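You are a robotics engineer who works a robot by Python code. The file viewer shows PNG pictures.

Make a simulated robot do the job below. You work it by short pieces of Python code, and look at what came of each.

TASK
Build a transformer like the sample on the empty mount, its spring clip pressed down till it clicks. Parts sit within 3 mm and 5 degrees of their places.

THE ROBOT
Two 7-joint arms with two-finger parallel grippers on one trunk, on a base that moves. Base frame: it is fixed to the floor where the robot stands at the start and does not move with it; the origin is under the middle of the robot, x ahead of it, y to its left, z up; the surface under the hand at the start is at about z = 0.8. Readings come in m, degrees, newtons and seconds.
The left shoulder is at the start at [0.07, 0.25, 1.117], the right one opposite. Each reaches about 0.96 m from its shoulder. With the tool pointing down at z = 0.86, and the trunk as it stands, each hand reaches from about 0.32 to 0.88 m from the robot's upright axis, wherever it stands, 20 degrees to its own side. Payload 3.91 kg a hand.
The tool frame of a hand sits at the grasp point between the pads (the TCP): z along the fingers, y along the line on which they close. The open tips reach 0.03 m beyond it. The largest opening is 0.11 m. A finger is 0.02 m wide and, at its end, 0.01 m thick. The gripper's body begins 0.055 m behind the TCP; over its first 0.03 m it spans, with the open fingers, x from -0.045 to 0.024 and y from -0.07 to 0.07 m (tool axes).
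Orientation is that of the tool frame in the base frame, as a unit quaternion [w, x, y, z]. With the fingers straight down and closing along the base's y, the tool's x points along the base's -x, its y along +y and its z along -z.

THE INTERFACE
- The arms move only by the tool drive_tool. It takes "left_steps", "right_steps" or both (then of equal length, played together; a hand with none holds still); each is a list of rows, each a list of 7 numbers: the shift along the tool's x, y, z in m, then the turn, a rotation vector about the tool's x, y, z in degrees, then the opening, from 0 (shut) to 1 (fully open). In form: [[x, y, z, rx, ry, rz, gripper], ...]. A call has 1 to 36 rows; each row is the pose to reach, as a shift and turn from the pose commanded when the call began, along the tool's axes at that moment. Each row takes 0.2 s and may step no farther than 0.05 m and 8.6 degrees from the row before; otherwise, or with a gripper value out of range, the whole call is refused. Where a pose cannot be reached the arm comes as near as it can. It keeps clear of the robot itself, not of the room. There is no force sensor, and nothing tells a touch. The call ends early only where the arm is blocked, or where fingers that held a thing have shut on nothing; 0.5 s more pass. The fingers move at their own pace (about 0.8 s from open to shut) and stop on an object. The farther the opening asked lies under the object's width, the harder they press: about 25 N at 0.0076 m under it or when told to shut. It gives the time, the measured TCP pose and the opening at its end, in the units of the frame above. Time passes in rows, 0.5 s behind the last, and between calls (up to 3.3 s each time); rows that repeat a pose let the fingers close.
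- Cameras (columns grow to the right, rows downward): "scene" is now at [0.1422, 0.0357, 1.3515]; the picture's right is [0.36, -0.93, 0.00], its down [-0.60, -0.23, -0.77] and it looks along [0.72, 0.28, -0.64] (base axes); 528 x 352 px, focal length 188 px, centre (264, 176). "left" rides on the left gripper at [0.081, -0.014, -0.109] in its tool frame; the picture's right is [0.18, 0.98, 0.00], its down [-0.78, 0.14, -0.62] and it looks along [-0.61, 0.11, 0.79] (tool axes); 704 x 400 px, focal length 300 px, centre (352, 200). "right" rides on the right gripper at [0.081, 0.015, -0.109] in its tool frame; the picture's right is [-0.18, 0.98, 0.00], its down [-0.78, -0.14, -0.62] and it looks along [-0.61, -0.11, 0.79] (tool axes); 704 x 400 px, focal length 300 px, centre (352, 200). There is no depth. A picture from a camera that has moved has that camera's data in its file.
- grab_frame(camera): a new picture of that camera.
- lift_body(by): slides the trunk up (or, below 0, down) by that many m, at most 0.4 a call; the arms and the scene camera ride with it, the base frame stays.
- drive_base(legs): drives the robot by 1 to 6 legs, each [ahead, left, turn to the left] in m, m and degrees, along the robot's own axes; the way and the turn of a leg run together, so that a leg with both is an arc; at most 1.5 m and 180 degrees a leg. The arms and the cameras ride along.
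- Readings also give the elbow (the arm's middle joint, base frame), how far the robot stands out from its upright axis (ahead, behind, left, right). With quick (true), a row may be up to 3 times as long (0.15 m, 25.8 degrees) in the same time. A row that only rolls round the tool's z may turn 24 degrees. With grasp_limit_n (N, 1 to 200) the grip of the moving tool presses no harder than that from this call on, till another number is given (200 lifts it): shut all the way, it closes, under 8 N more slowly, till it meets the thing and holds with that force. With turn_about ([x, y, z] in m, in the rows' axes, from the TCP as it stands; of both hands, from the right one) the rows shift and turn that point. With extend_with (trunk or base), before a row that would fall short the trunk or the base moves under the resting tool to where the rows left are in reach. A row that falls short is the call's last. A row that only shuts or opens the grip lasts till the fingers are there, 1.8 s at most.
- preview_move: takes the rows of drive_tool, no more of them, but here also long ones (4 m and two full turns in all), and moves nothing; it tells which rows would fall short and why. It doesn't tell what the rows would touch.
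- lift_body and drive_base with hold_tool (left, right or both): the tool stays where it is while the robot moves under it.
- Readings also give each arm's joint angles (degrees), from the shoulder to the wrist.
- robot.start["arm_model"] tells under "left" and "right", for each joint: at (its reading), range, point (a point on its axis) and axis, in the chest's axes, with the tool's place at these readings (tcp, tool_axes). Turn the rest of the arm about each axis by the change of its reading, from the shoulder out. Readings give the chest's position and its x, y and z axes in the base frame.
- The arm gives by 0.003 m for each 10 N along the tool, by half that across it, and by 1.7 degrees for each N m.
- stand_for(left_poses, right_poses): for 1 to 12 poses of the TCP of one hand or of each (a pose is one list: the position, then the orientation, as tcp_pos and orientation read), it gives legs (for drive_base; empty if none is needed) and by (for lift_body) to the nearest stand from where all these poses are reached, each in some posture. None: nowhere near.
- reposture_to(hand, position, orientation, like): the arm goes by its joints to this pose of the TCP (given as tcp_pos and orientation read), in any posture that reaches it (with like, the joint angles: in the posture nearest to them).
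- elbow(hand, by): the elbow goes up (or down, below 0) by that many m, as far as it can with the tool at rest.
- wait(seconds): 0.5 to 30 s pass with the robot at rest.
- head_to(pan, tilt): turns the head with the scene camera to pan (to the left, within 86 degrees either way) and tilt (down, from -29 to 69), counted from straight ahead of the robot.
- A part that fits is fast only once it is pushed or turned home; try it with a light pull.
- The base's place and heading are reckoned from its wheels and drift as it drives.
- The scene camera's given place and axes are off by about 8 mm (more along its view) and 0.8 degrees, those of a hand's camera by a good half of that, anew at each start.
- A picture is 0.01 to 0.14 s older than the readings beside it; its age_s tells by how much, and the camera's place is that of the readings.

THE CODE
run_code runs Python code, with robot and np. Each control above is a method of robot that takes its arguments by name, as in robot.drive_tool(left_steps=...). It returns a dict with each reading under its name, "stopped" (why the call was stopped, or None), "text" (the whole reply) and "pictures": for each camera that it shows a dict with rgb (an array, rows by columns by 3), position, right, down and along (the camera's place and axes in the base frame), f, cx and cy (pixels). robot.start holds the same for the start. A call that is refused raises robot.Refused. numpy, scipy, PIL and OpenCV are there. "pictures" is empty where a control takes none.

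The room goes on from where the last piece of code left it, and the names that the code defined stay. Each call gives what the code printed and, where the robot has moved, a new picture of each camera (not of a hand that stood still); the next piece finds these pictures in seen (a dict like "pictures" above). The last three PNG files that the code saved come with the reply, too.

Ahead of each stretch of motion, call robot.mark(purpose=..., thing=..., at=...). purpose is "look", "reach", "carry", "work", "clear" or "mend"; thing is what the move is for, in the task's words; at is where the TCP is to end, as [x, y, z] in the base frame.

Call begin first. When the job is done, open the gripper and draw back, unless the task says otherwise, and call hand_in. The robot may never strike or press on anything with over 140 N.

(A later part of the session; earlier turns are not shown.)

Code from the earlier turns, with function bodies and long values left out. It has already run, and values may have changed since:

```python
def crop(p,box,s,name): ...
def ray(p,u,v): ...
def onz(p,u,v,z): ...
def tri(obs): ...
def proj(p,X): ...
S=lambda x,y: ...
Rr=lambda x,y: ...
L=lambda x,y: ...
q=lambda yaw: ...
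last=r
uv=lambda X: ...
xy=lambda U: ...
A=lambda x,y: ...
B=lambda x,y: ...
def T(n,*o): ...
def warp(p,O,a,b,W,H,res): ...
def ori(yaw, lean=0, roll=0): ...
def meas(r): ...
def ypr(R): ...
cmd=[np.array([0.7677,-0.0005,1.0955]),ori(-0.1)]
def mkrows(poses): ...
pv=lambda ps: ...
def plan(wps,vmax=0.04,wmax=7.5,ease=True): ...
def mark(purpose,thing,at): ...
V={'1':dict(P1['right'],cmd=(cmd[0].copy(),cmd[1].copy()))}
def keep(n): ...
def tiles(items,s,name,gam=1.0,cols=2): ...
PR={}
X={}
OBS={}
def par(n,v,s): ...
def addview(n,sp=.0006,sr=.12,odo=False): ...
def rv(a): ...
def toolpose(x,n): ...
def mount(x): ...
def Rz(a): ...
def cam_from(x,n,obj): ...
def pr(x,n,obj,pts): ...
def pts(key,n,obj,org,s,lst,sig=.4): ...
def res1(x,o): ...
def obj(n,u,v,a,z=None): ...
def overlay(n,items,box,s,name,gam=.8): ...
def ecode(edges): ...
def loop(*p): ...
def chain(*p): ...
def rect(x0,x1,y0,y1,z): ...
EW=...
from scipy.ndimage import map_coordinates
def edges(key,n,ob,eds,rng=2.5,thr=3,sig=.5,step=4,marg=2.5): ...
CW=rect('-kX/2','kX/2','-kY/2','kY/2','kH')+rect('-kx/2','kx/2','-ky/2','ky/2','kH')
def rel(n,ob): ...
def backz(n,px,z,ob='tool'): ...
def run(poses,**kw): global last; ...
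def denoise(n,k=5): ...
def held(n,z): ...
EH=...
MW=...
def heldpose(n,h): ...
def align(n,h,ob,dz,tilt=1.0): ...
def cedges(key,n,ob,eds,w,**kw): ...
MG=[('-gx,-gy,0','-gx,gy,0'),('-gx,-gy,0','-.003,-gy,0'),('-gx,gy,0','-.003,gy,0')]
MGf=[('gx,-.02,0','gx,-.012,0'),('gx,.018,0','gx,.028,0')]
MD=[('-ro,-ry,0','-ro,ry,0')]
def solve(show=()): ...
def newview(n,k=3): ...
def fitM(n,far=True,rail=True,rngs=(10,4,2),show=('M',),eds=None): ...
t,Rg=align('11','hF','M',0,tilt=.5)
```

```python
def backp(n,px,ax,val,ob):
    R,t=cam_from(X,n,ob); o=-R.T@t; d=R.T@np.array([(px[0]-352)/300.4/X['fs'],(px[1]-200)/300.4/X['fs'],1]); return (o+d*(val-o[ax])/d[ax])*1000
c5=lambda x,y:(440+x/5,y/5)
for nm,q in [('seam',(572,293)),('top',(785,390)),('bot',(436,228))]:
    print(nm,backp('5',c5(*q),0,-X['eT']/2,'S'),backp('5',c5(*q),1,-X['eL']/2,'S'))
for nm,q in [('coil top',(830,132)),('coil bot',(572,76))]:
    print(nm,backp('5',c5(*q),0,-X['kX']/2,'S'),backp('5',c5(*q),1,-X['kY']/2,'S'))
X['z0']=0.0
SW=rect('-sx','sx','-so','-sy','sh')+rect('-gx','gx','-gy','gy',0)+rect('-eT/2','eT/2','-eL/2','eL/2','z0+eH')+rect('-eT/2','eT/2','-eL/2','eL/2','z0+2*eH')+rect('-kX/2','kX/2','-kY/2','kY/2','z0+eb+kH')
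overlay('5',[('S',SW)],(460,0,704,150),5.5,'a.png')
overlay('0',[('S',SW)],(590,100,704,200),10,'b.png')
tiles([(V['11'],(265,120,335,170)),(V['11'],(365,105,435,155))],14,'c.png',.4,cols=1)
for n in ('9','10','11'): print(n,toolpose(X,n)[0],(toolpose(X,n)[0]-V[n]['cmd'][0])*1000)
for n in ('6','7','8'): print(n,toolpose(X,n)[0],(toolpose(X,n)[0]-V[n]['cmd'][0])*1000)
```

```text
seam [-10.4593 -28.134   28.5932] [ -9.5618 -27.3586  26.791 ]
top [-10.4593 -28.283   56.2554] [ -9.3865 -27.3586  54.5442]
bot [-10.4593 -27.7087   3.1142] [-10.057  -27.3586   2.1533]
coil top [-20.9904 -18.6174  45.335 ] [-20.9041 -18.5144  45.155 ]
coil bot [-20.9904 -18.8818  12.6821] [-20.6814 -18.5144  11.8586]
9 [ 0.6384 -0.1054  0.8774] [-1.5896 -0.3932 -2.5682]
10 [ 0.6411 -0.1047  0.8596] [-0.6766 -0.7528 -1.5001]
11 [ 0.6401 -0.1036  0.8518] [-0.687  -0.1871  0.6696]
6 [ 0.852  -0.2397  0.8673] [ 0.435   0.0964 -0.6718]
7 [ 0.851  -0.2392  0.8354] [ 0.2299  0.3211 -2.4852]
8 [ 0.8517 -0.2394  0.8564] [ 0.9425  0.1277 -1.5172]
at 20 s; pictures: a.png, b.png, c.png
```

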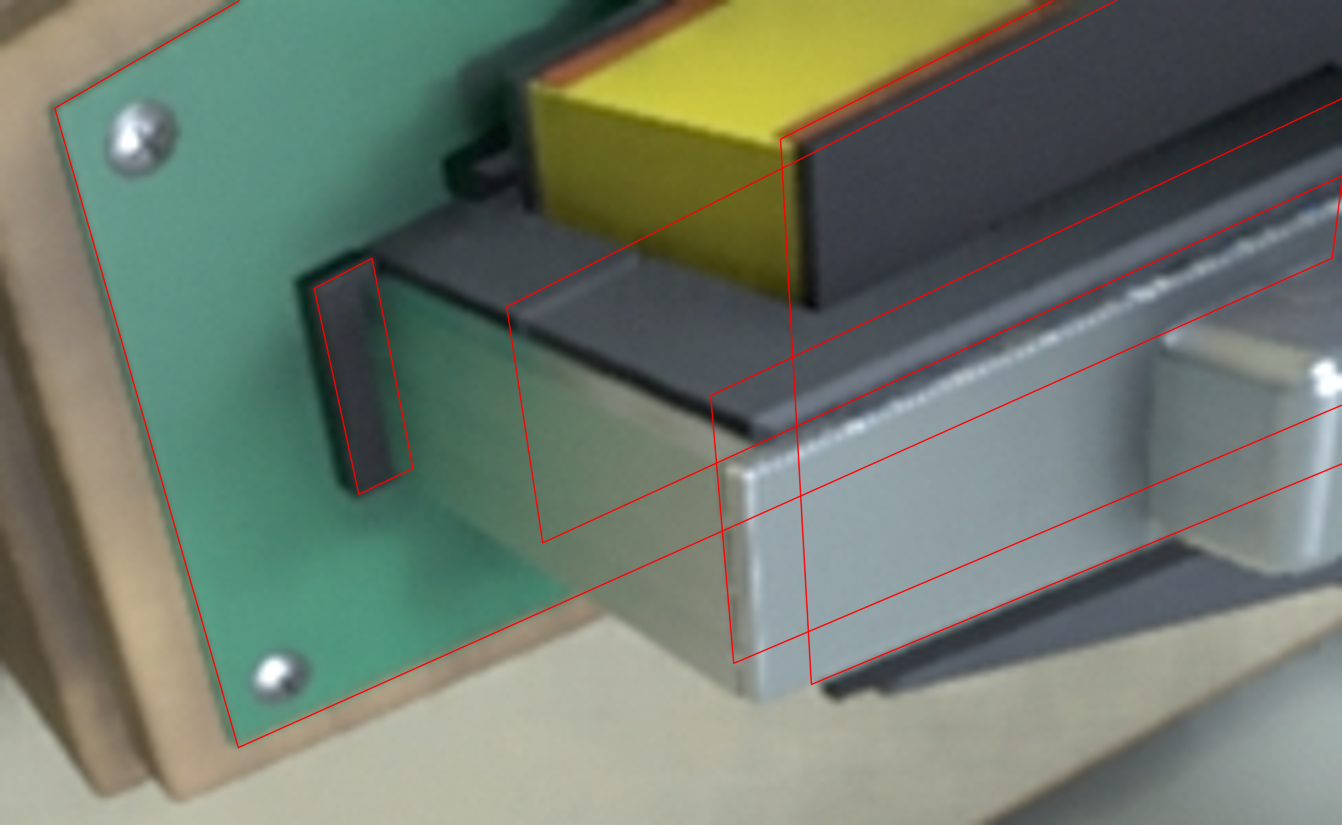

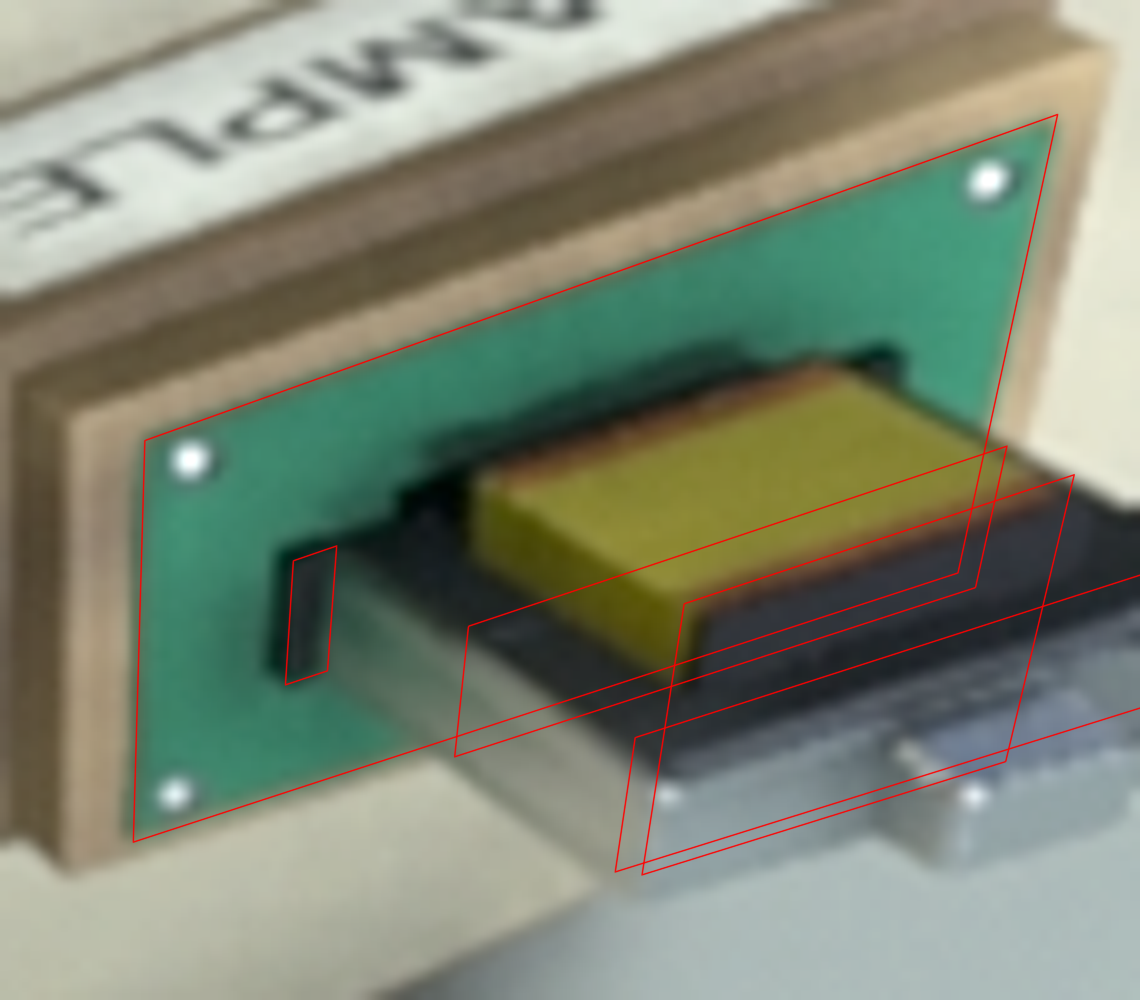

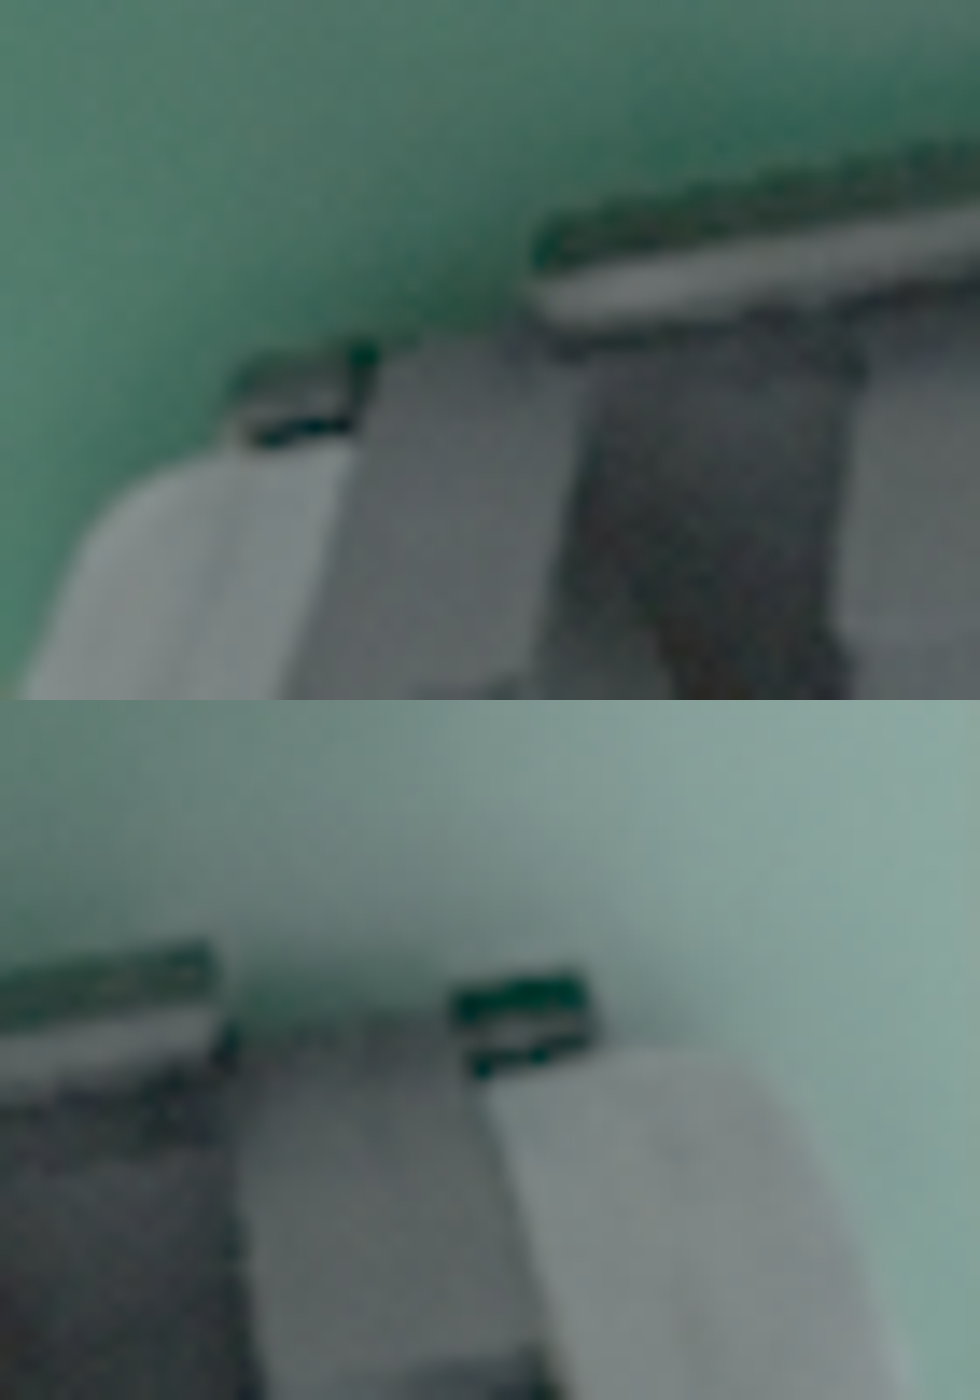

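```python
p0=cmd[0].copy(); R0=cmd[1]
t=p0+[0.004,-0.004,.045]
mark('clear','lower E core',t)
r=run([(p0+[0,0,.001],R0,.6),(p0+[0,0,.002],R0,.6),(p0+[0,0,.012],R0,.6),(p0+[0,0,.03],R0,.6),(t,R0,.6)])
```

```text
rows 5 stopped None t 21.4
cmd [ 0.6448 -0.1075  0.8961] [ 0.8241 -0.271   0.028 ] 
meas [ 0.6412 -0.1078  0.8952] [0.4901 0.0301 0.1105] w 0.0656 [88.2, 41.9, -93.0, 122.4, -93.6, 87.0, -100.1] elbow [ 0.5571 -0.4714  1.1098] chest z 1.1182
at 21 s; pictures: scene, right
```

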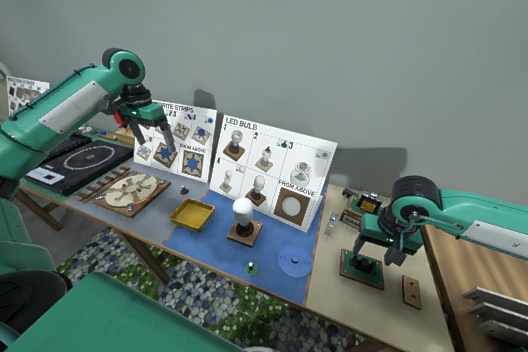

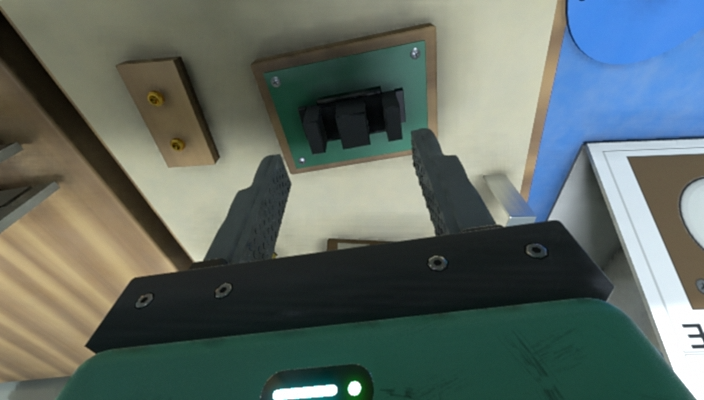

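```python
newview('12')
MGall=[('-gx,-gy,0','-gx,gy,0'),('-gx,-gy,0','gx,-gy,0'),('-gx,gy,0','.01,gy,0'),('gx,-gy,0','gx,.03,0')]
fitM('12',far=False,eds=MGall,show=())
obj('A',X['Mu'],X['Mv'],X['Ma'],X['Mz']+.0022)
EA=[EH[1],EH[2],EH[5],EH[6],EH[7],EH[8],EH[9],EH[10],EH[11],('0,-eL/2,eH','eT/2,-eL/2,eH'),('0.002,eL/2,eH','eT/2,eL/2,eH')]
for rng in (2.5,1.2): edges('A12','12','A',EA,rng=rng,thr=2); solve()
solve(('M','A','e','z','v12'))
overlay('12',[('M',MW),('A',EW)],(245,20,445,180),6.5,'a.png',.5)
tiles([(V['12'],(460,130,620,260))],7,'b.png',.8)
```

```text
12 tool from cam [ 0.6432 -0.107   0.8956] [ 0.5375 -0.0889  0.106 ] diff to cmd mm [-1.5903  0.4476 -0.5341]
rms px {'Mg10': 0.15, 'Md10': 0.19, 'hF11': 0.39, 'Mg11': 0.12, 'Md11': 0.13, 'Mg12': 0.1, 'Md12': 0.08, 'A12': 0.1}
zt=0.7992±0.0012; Mu=0.6397±0.0006; Mv=-0.1040±0.0005; Ma=0.4417±0.1179; Mz=0.0146±0.0004; eL=0.0548±0.0002; eT=0.0209±0.0001; eH=0.0252±0.0002; eb=0.0078±0.0001; eo=0.0083±0.0001; ec=0.0167±0.0001; v12tx=0.0015±0.0005; v12rx=-0.0131±0.1416; v12ty=-0.0004±0.0005; v12ry=-0.0965±0.1394; v12tz=0.0003±0.0005; v12rz=-0.0091±0.1047; Au=0.6402±0.0008; Av=-0.1037±0.0005; Aa=0.4773±0.4134; Az=0.0162±0.0010
at 21 s; pictures: a.png, b.png
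```

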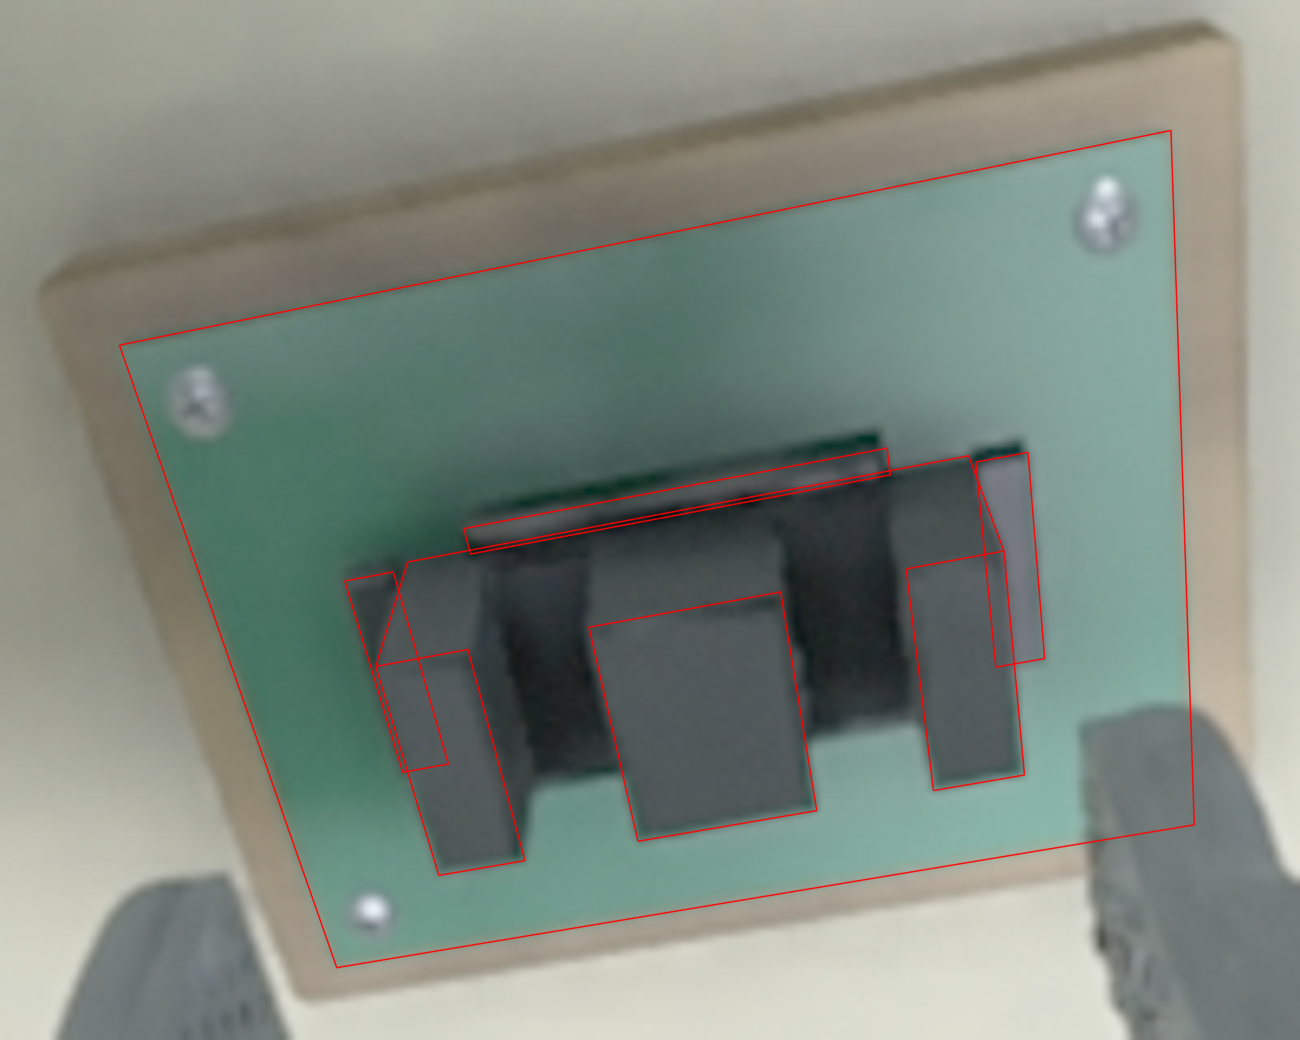

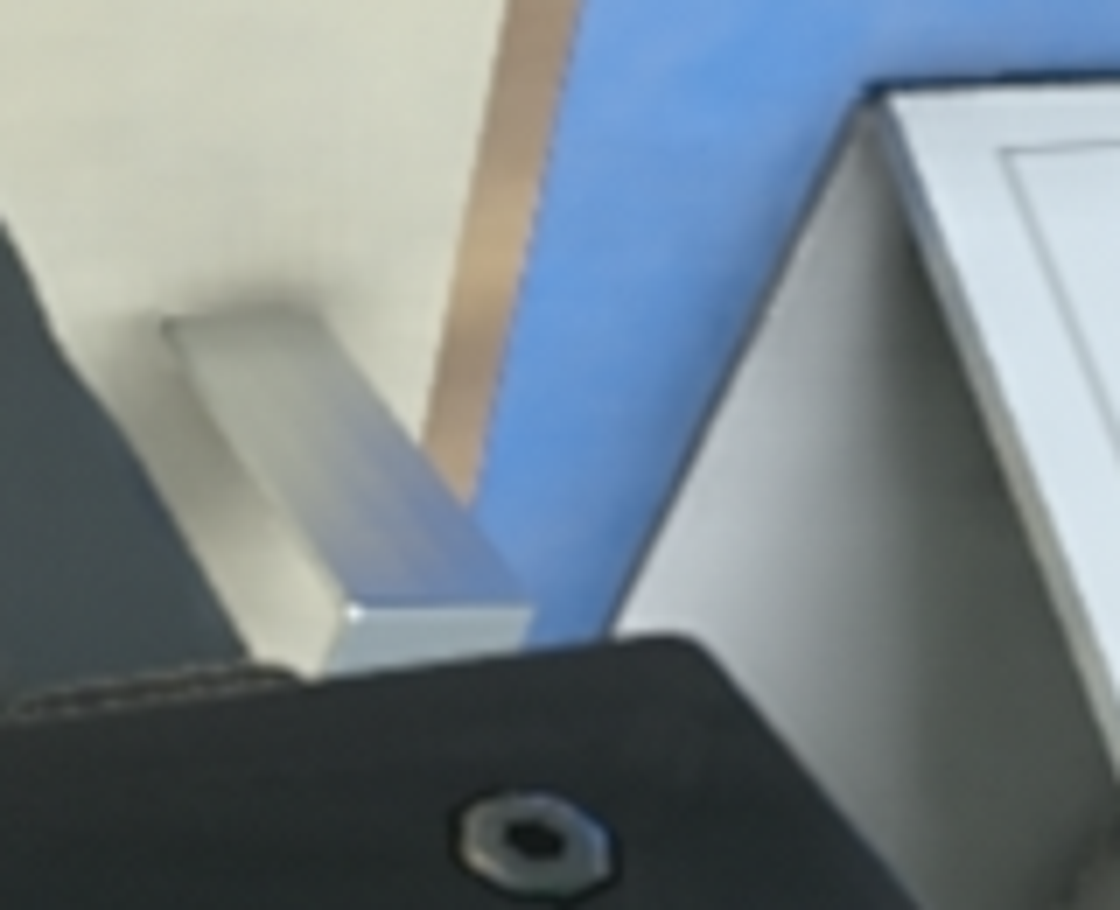

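```python
t=np.array([X['Cu'],X['Cv'],0.882])+[.0003,0,.0015]
mark('reach','coil',t)
r=run(plan([([0.715,-0.19,0.908],ori(12),.55),(t,ori(X['Ca']+.2,0,-.1),.5)],vmax=.036))
```

```text
rows 6 stopped None t 23.0
cmd [ 0.7616 -0.2278  0.8835] [17.9537 -0.     -0.1   ] 
meas [ 0.7604 -0.2303  0.8824] [17.6457  0.034   0.3607] w 0.0549 [87.9, 50.5, -93.5, 103.3, -92.5, 85.0, -144.9] elbow [ 0.5168 -0.5157  1.1041] chest z 1.1163
at 23 s; pictures: scene, right
```

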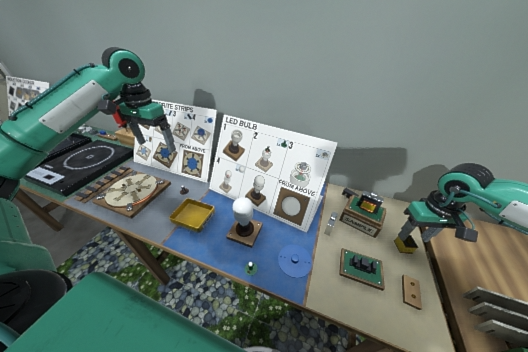

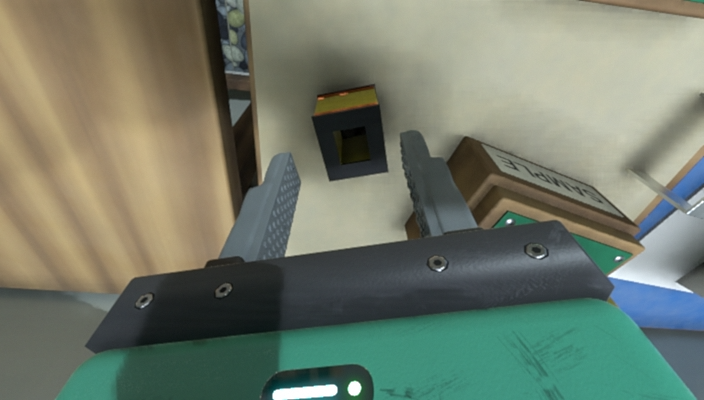

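```python
newview('13')
CA=[CW[0],CW[1],CW[2],CW[4],CW[5],CW[6],('-kX/2,-kY/2,0','-kX/2,kY/2,0')]
for rng in (8,3,1.5): edges('Ce13','13','C',CA if rng<5 else [CA[0],CA[1],CA[2]],rng=rng,step=8); solve()
solve(('C','k','z','c','v13'))
rel('13','C')
CW2=CW+chain('-kX/2,-kY/2,kH','-kX/2,-kY/2,0','-kX/2,kY/2,0','-kX/2,kY/2,kH')
overlay('13',[('C',CW2)],(270,60,430,200),7,'a.png',.6)
```

```text
13 tool from cam [ 0.7612 -0.2294  0.8807] [17.7877 -0.0962  0.1941] diff to cmd mm [-0.378  -1.6396 -2.784 ]
rms px {'Md10': 0.19, 'hF11': 0.39, 'Mg11': 0.12, 'Md11': 0.13, 'Mg12': 0.1, 'Md12': 0.08, 'A12': 0.1, 'Ce13': 0.37}
ctx=-0.0043±0.0005; crx=-0.4145±0.0919; cty=0.0009±0.0003; cry=0.4494±0.1108; ctz=0.0022±0.0011; crz=0.3062±0.0932; zt=0.7995±0.0012; Cu=0.7613±0.0005; Cv=-0.2275±0.0005; Ca=17.7637±0.1329; kX=0.0419±0.0002; kY=0.0369±0.0001; kH=0.0353±0.0003; kx=0.0218±0.0001; ky=0.0171±0.0001; v13tx=-0.0005±0.0005; v13rx=-0.0064±0.1479; v13ty=-0.0005±0.0005; v13ry=-0.0361±0.1455; v13tz=0.0004±0.0005; v13rz=0.0007±0.1375
C in tool mm [-1.9539  2.1599 82.5119] world d [  1.0346   2.8683 -82.5092] yaw diff -0.02462485821274285 tool [ 0.7603 -0.2304  0.882 ] [17.7884 -0.0637  0.1769]
at 23 s; pictures: a.png
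```

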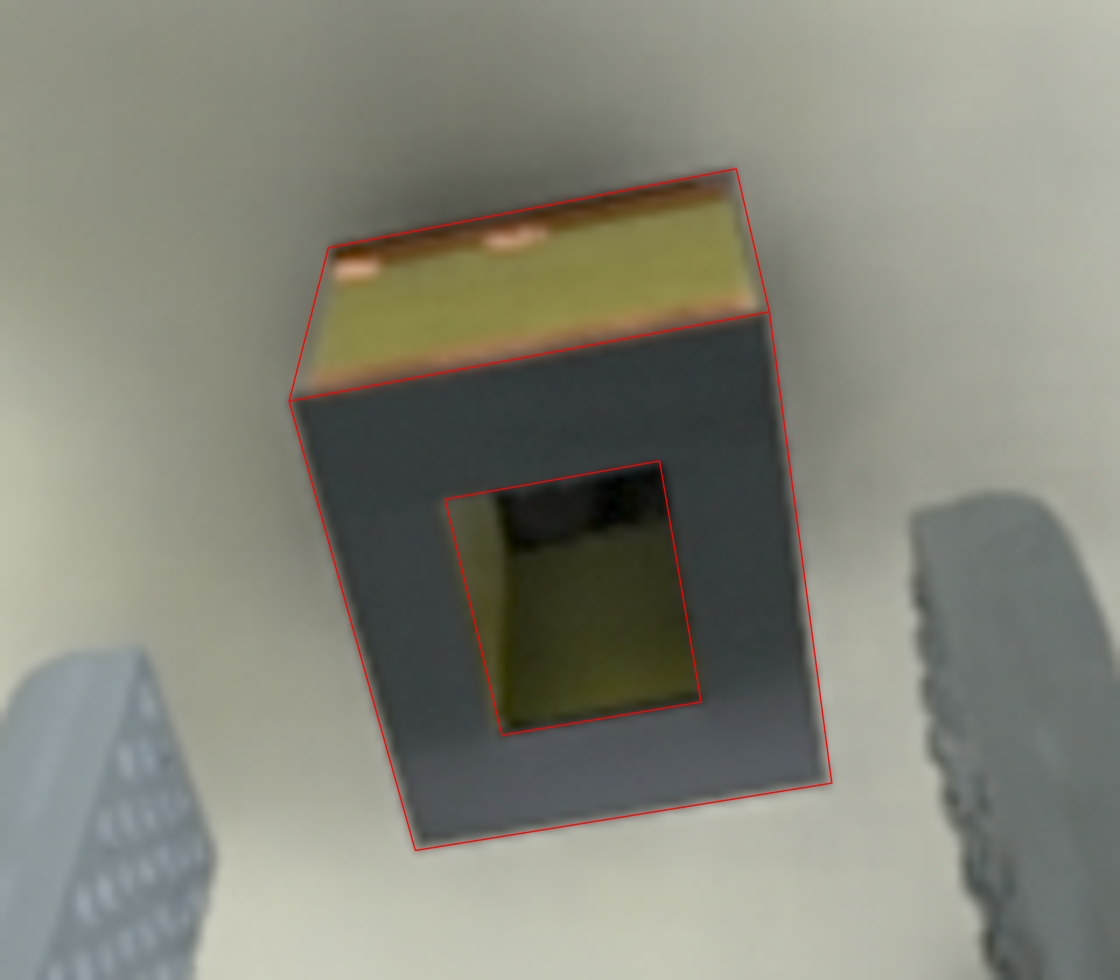

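```python
t=cmd[0]+[.0008,.0024,-.0305]; Rg=ori(17.95,0.03,-.27)
mark('reach','coil',t)
ps=plan([(t,Rg,.46)],vmax=.014)
ps+=[(t,Rg,0.0),(t,Rg,0.0)]
r=run(ps)
```

```text
rows 5 stopped None t 25.1
cmd [ 0.7624 -0.2254  0.853 ] [17.95  0.03 -0.27] 
meas [ 0.76   -0.226   0.8519] [17.6461  0.4655 -0.0803] w 0.0364 [85.3, 49.6, -94.5, 102.8, -95.4, 82.4, -144.0] elbow [ 0.5222 -0.5085  1.0928] chest z 1.1163
at 25 s; pictures: scene, right
```

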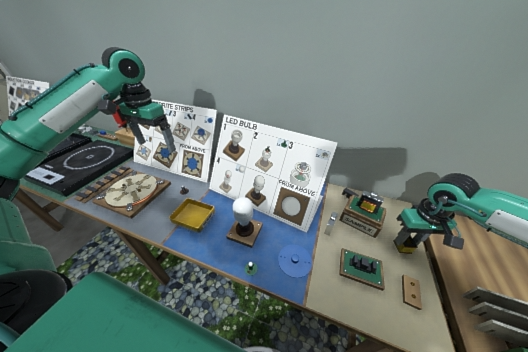

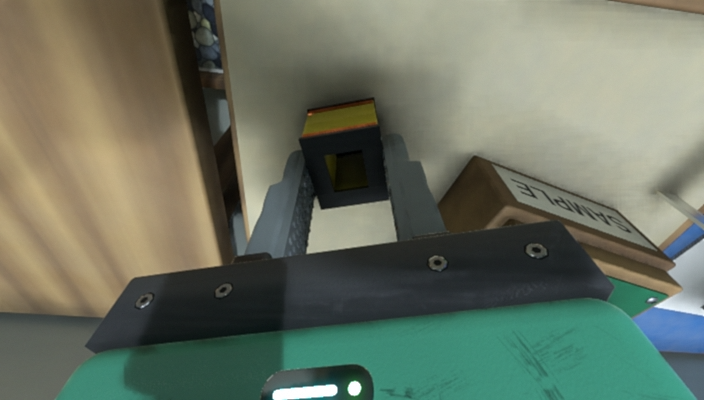

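```python
newview('14',2)
p0=cmd[0].copy()
t=np.array([X['Au']+.001,X['Av']+.0004,0.905])
mark('carry','coil',t)
ps=plan([(p0+[-.002,0,.03],ori(17.5),0),([0.715,-0.19,0.915],ori(11),0),([0.655,-0.12,0.92],ori(2),0),(t,ori(.75,-.2,-.1),0)],vmax=.028)
r=run([(p0+[0,0,.004],cmd[1],0)]+ps)
```

```text
14 tool from cam [ 0.7605 -0.224   0.8504] [17.7623  0.3363 -0.2359] diff to cmd mm [-1.8808  1.3645 -2.5609]
rows 10 stopped None t 27.7
cmd [ 0.641  -0.1032  0.905 ] [ 0.75 -0.2  -0.1 ] 
meas [ 0.6422 -0.1017  0.9053] [ 0.6009  0.1907 -0.1709] w 0.0364 [89.5, 41.0, -93.1, 122.5, -92.4, 87.3, -99.1] elbow [ 0.5627 -0.4639  1.1139] chest z 1.1171
at 28 s; pictures: scene, right
```

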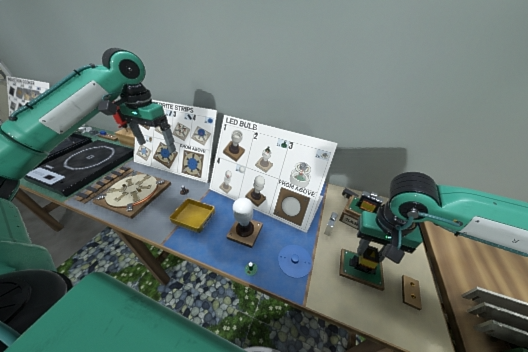

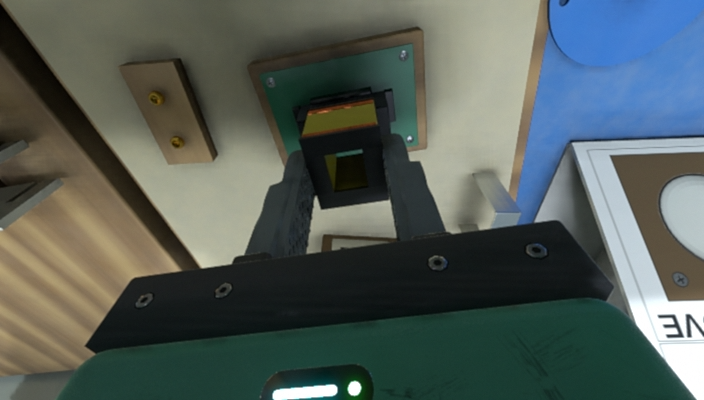

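```python
newview('15')
held('hC',.0518)
CH=[('-kX/2,-kY/2,0','-kX/2,kY/2,0'),('kX/2,-kY/2,kH','kX/2,kY/2,kH'),('-kX/2,-kY/2,kH','-.011,-kY/2,kH'),('-kX/2,kY/2,kH','-.011,kY/2,kH'),('-.008,-kY/2,kH','kX/2,-kY/2,kH'),('-.008,kY/2,kH','kX/2,kY/2,kH'),CW[4],CW[5],CW[6]]
for rng in (4,1.5):
    edges('hC14','14','hC',CH if rng<3 else CH[:4],rng=rng,step=6,thr=2); solve()
edges('hC15','15','hC',CH[1:2]+CH[4:],rng=1.5,step=6,thr=2)
MG15=[('-gx,-gy,0','-gx,gy,0'),('-gx,-gy,0','.02,-gy,0'),('-gx,gy,0','gx,gy,0'),('gx,.038,0','gx,gy,0')]
fitM('15',far=False,eds=MG15,show=('M','A','hC','v15'))
rel('14','C')
t,Rg=align('15','hC','A',X['eH']+.004,tilt=.6)
overlay('15',[('M',MW),('A',EW),('hC',CW2)],(240,25,440,215),6,'a.png',.5)
overlay('14',[('hC',CW2)],(280,85,420,215),7,'b.png',.5)
```

```text
15 tool from cam [ 0.6415 -0.1006  0.9043] [ 0.6486 -0.0602 -0.125 ] diff to cmd mm [ 0.4696  2.6249 -0.7491]
rms px {'Mg12': 0.1, 'Md12': 0.08, 'A12': 0.1, 'Ce13': 0.38, 'hC14': 0.26, 'hC15': 0.38, 'Mg15': 0.13, 'Md15': 0.12}
Mu=0.6393±0.0006; Mv=-0.1039±0.0004; Ma=0.4928±0.1125; Mz=0.0145±0.0004; Au=0.6397±0.0007; Av=-0.1035±0.0005; Aa=0.5212±0.4126; Az=0.0163±0.0009; v15tx=0.0000±0.0005; v15rx=-0.0130±0.1431; v15ty=-0.0005±0.0005; v15ry=-0.0201±0.1442; v15tz=-0.0006±0.0005; v15rz=-0.0099±0.1055; hCtx=-0.0042±0.0005; hCrx=-0.0353±0.3351; hCty=-0.0002±0.0002; hCry=-0.3630±0.3417; hCtz=0.0576±0.0011; hCrz=-0.4191±0.2056
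C in tool mm [ 0.1156 -2.2712 50.6371] world d [  0.9281  -2.3046 -50.6273] yaw diff 0.05381816741053669 tool [ 0.7603 -0.225   0.8512] [17.7623  0.3363 -0.2359]
held rel target mm [ 6.3814  1.4848 29.6982] needed turn [0.1704 0.325  0.301 ]
at 28 s; pictures: a.png, b.png
```

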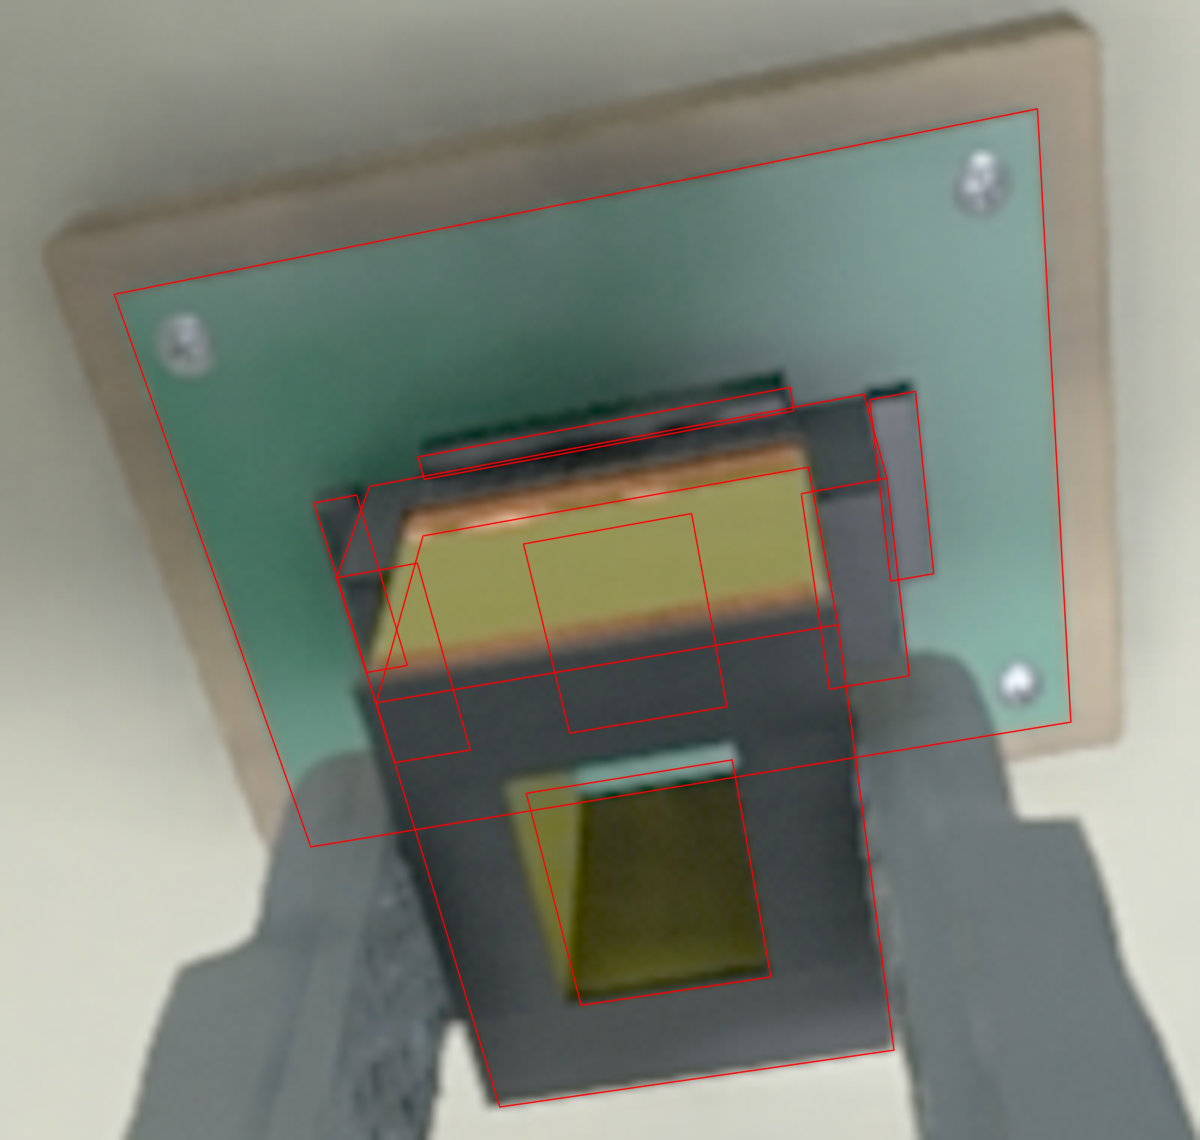

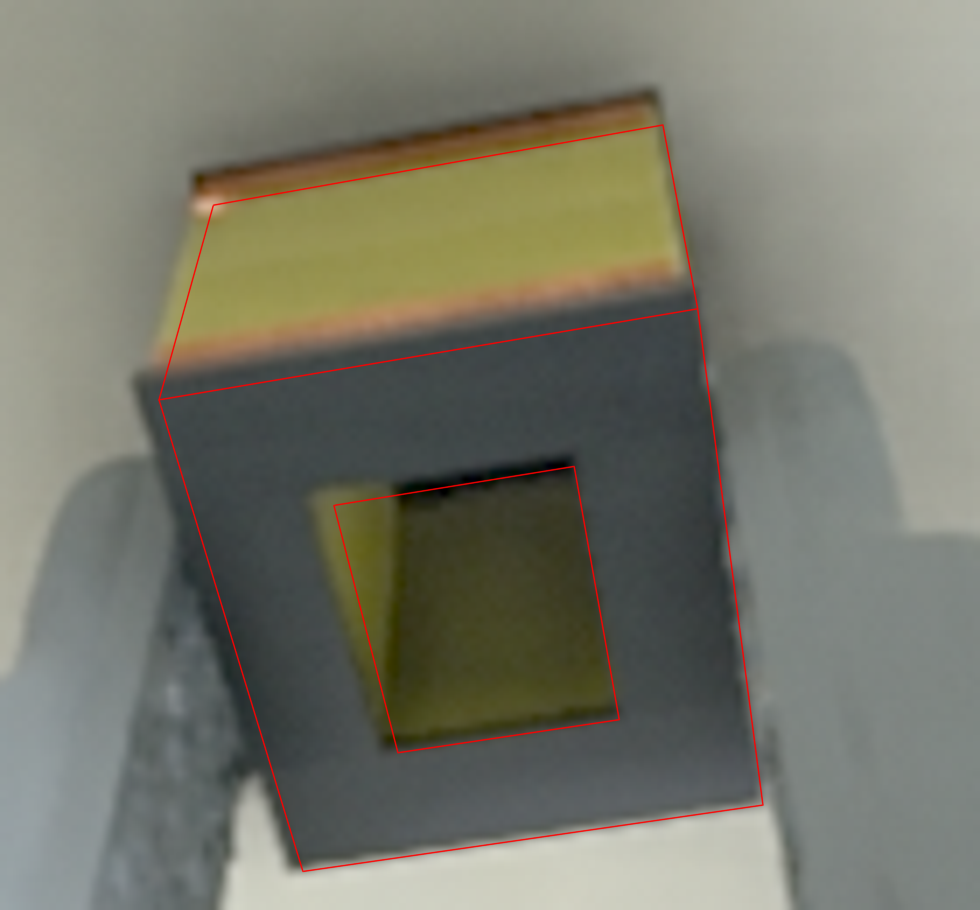

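```python
del OBS['hC14'],OBS['hC15']
pts('hCp14','14','hC',(280,85),7,[('-kX/2,-kY/2,0',193,173),('-kX/2,kY/2,0',658,86),('-kX/2,-kY/2,kH',130,379),('-kX/2,kY/2,kH',697,285),('kX/2,-kY/2,kH',289,872),('kX/2,kY/2,kH',765,802),('-kx/2,-ky/2,kH',308,490),('-kx/2,ky/2,kH',574,453),('kx/2,-ky/2,kH',380,752),('kx/2,ky/2,kH',619,717)])
solve()
edges('hC14','14','hC',CH[:2]+CH[6:]+[CW[3],CW[7]],rng=1.2,step=6,thr=2)
edges('hC15','15','hC',CH[1:2]+CH[6:]+[CW[3],CW[7]],rng=1.2,step=6,thr=2)
solve(('M','A','hC','v15','k','c','z'))
rel('14','C')
t,Rg=align('15','hC','A',X['eH']+.003,tilt=.6)
overlay('15',[('M',MW),('A',EW),('hC',CW2)],(240,25,440,215),6,'a.png',.5)
```

```text
rms px {'Md12': 0.08, 'A12': 0.1, 'Ce13': 0.36, 'Mg15': 0.13, 'Md15': 0.12, 'hCp14': 0.42, 'hC14': 0.28, 'hC15': 0.33}
ctx=-0.0042±0.0005; crx=-0.4327±0.0894; cty=0.0008±0.0003; cry=0.4239±0.1056; ctz=0.0021±0.0010; crz=0.2734±0.0901; zt=0.7995±0.0011; Mu=0.6396±0.0006; Mv=-0.1039±0.0004; Ma=0.4719±0.1116; Mz=0.0146±0.0004; kX=0.0419±0.0002; kY=0.0369±0.0001; kH=0.0355±0.0003; kx=0.0218±0.0001; ky=0.0173±0.0001; Au=0.6400±0.0007; Av=-0.1036±0.0005; Aa=0.4997±0.4125; Az=0.0162±0.0009; v15tx=-0.0000±0.0005; v15rx=-0.0127±0.1430; v15ty=-0.0005±0.0005; v15ry=-0.0180±0.1441; v15tz=-0.0006±0.0005; v15rz=-0.0101±0.1055; hCtx=0.0009±0.0005; hCrx=0.1617±0.2360; hCty=0.0001±0.0002; hCry=0.5403±0.1787; hCtz=0.0521±0.0011; hCrz=-0.3263±0.1683
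C in tool mm [-0.0062 -2.4417 51.6608] world d [  1.103   -2.4319 -51.6496] yaw diff 0.0124939121309815 tool [ 0.7603 -0.225   0.8512] [17.7623  0.3363 -0.2359]
held rel target mm [ 0.899   1.9047 36.3239] needed turn [-0.0178 -0.5825  0.1881]
at 28 s; pictures: a.png
```

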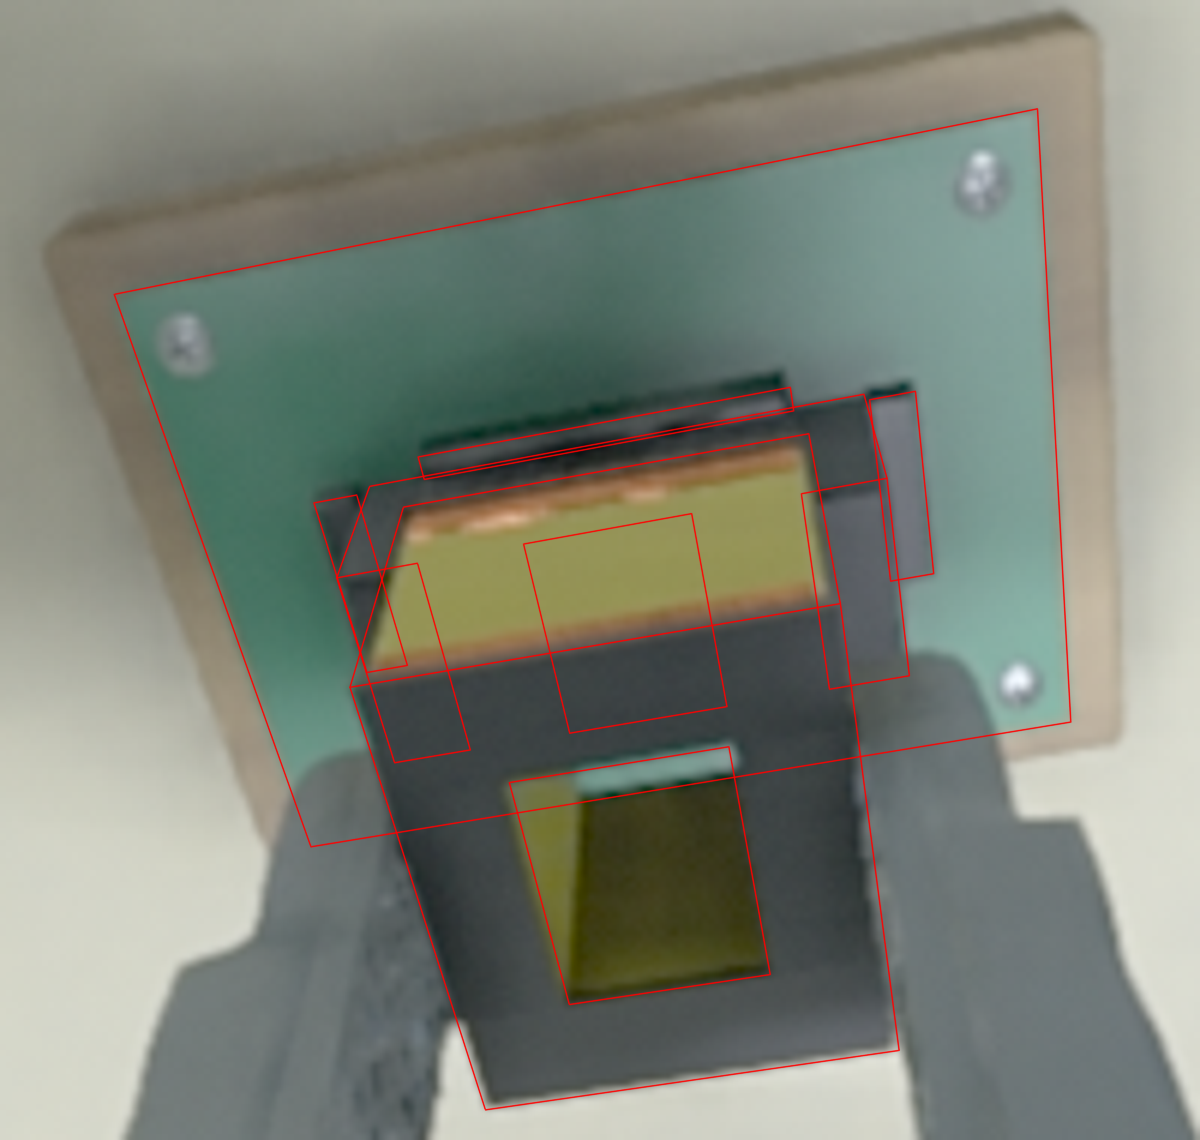

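```python
par('bias',0,.4); POL={}
def polarity(o):
    k=id(o[4][1])
    if k not in POL:
        E=pr(X,o[1],o[2],eval(o[3],{},X)); idx,q=o[4]; d=E[idx,1]-E[idx,0]; d/=np.linalg.norm(d,axis=1)[:,None]; n_=np.c_[d[:,1],-d[:,0]]
        lum=V[o[1]]['rgb'].astype(float)@[.3,.59,.11]; f=lambda p:map_coordinates(lum,[p[:,1]-.5,p[:,0]-.5],order=1)
        POL[k]=(o,np.sign(f(q+n_)-f(q-n_))*(0 if any(v is o and kk.startswith('Mg') for kk,v in OBS.items()) else 1))
    return POL[k][1]
def res1(x,o):
    if o[0]=='p': return ((pr(x,o[1],o[2],eval(o[3],{},x))-o[4])/o[5]).ravel()
    if o[0]=='e':
        E=pr(x,o[1],o[2],eval(o[3],{},x)); idx,q=o[4]; a=E[idx,0]; d=E[idx,1]-a; d/=np.linalg.norm(d,axis=1)[:,None]
        return ((q-a)[:,0]*d[:,1]-(q-a)[:,1]*d[:,0]-x['bias']*polarity(o))/o[5]
    if o[0]=='c': return np.atleast_1d(o[1](x))/o[5]
for k in ('E1','E2','E3','C1','C2','C3','C4','C5','F5','hCp14'): OBS[k]=OBS[k][:5]+(.8,)
def con(key,fn,sig): OBS[key]=('c',fn,None,None,None,sig)
def hz(x,n,h):
    pt,Rt=toolpose(x,n); return pt+Rt@np.array([x[h+'t'+k] for k in 'xyz'])
con('c14',lambda x:hz(x,'14','hC')[2]-x['zt'],.0002)
con('c11',lambda x:hz(x,'11','hF')[2]-x['zt']-x['Az'],.0003)
solve(('M','A','hC','bias','k','c','z','e'))
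t,Rg=align('15','hC','A',X['eH']+.003,tilt=.6)
for k in ('hC14','hC15'):
    o=OBS[k]; r_=res1(X,o)*o[5]; print(k,[round(r_[o[4][0]==i].mean(),2) for i in np.unique(o[4][0])])
```

```text
rms px {'Ce13': 0.39, 'Mg15': 0.12, 'Md15': 0.13, 'hCp14': 0.45, 'hC14': 0.29, 'hC15': 0.33, 'c14': 0.04, 'c11': 0.28}
ctx=-0.0039±0.0005; crx=-0.4144±0.0969; cty=0.0009±0.0003; cry=0.3085±0.1237; ctz=0.0022±0.0010; crz=0.3051±0.0923; zt=0.7995±0.0011; Mu=0.6396±0.0006; Mv=-0.1039±0.0004; Ma=0.4421±0.1125; Mz=0.0146±0.0004; eL=0.0548±0.0002; eT=0.0209±0.0001; eH=0.0250±0.0002; eb=0.0077±0.0002; eo=0.0083±0.0001; ec=0.0166±0.0001; kX=0.0419±0.0002; kY=0.0369±0.0002; kH=0.0354±0.0004; kx=0.0218±0.0001; ky=0.0172±0.0001; Au=0.6396±0.0006; Av=-0.1036±0.0005; Aa=0.4697±0.4131; Az=0.0169±0.0006; hCtx=0.0010±0.0005; hCrx=0.1586±0.2900; hCty=0.0002±0.0002; hCry=0.4607±0.2139; hCtz=0.0519±0.0011; hCrz=-0.3235±0.1988; bias=0.0661±0.0355
held rel target mm [ 1.0433  1.8853 35.8417] needed turn [-0.0159 -0.5078  0.1571]
hC14 [np.float64(0.0), np.float64(0.12), np.float64(-0.18), np.float64(-0.2), np.float64(-0.22), np.float64(0.06), np.float64(0.5)]
hC15 [np.float64(0.13), np.float64(-0.57), np.float64(-0.19), np.float64(-0.35), np.float64(-0.65), np.float64(-0.08)]
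at 28 s; pictures: none, as the robot has not moved
```

```python
mark('carry','coil',t)
r=run(plan([(t,Rg,0)],vmax=.005))
```

```text
rows 2 stopped None t 28.6
cmd [ 0.6397 -0.1051  0.8971] [ 0.9071  0.1045 -0.1139] 
meas [ 0.641  -0.1045  0.8976] [ 0.6009  0.1907 -0.1709] w 0.0364 [88.7, 41.4, -93.6, 122.9, -93.5, 86.8, -99.1] elbow [ 0.5593 -0.4677  1.1119] chest z 1.1171
at 29 s; pictures: scene, right
```

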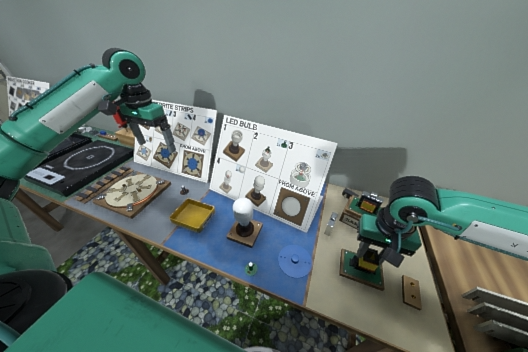

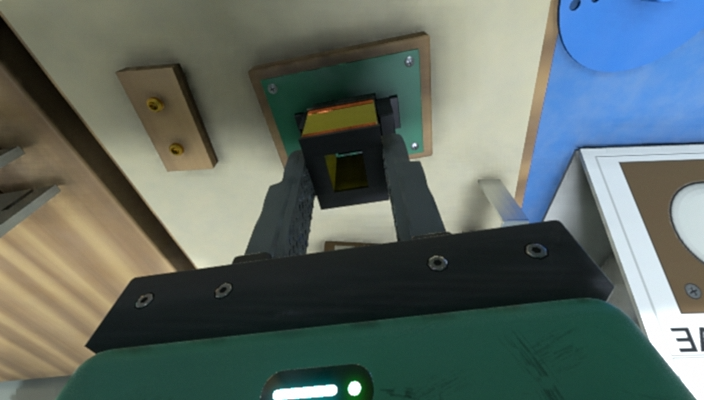

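```python
newview('16')
fitM('16',far=False,eds=MG15,show=('M','A','v16'))
t,Rg=align('16','hC','A',X['eb'],tilt=.5)
overlay('16',[('M',MW),('A',EW),('hC',CW2)],(240,25,440,215),6,'a.png',.6)
```

```text
16 tool from cam [ 0.6409 -0.1024  0.8962] [ 0.6603  0.0293 -0.0477] diff to cmd mm [ 1.1535  2.6955 -0.9852]
rms px {'Md15': 0.13, 'hCp14': 0.45, 'hC14': 0.3, 'hC15': 0.33, 'c14': 0.04, 'c11': 0.28, 'Mg16': 0.17, 'Md16': 0.35}
Mu=0.6397±0.0006; Mv=-0.1038±0.0004; Ma=0.4410±0.1088; Mz=0.0146±0.0004; Au=0.6398±0.0006; Av=-0.1035±0.0004; Aa=0.4666±0.4125; Az=0.0169±0.0006; v16tx=-0.0010±0.0004; v16rx=-0.0069±0.1429; v16ty=-0.0004±0.0004; v16ry=0.0133±0.1440; v16tz=-0.0003±0.0004; v16rz=-0.0175±0.1029
held rel target mm [-0.8342 -0.3165 28.2335] needed turn [-0.1015 -0.4537  0.1502]
at 29 s; pictures: a.png
```

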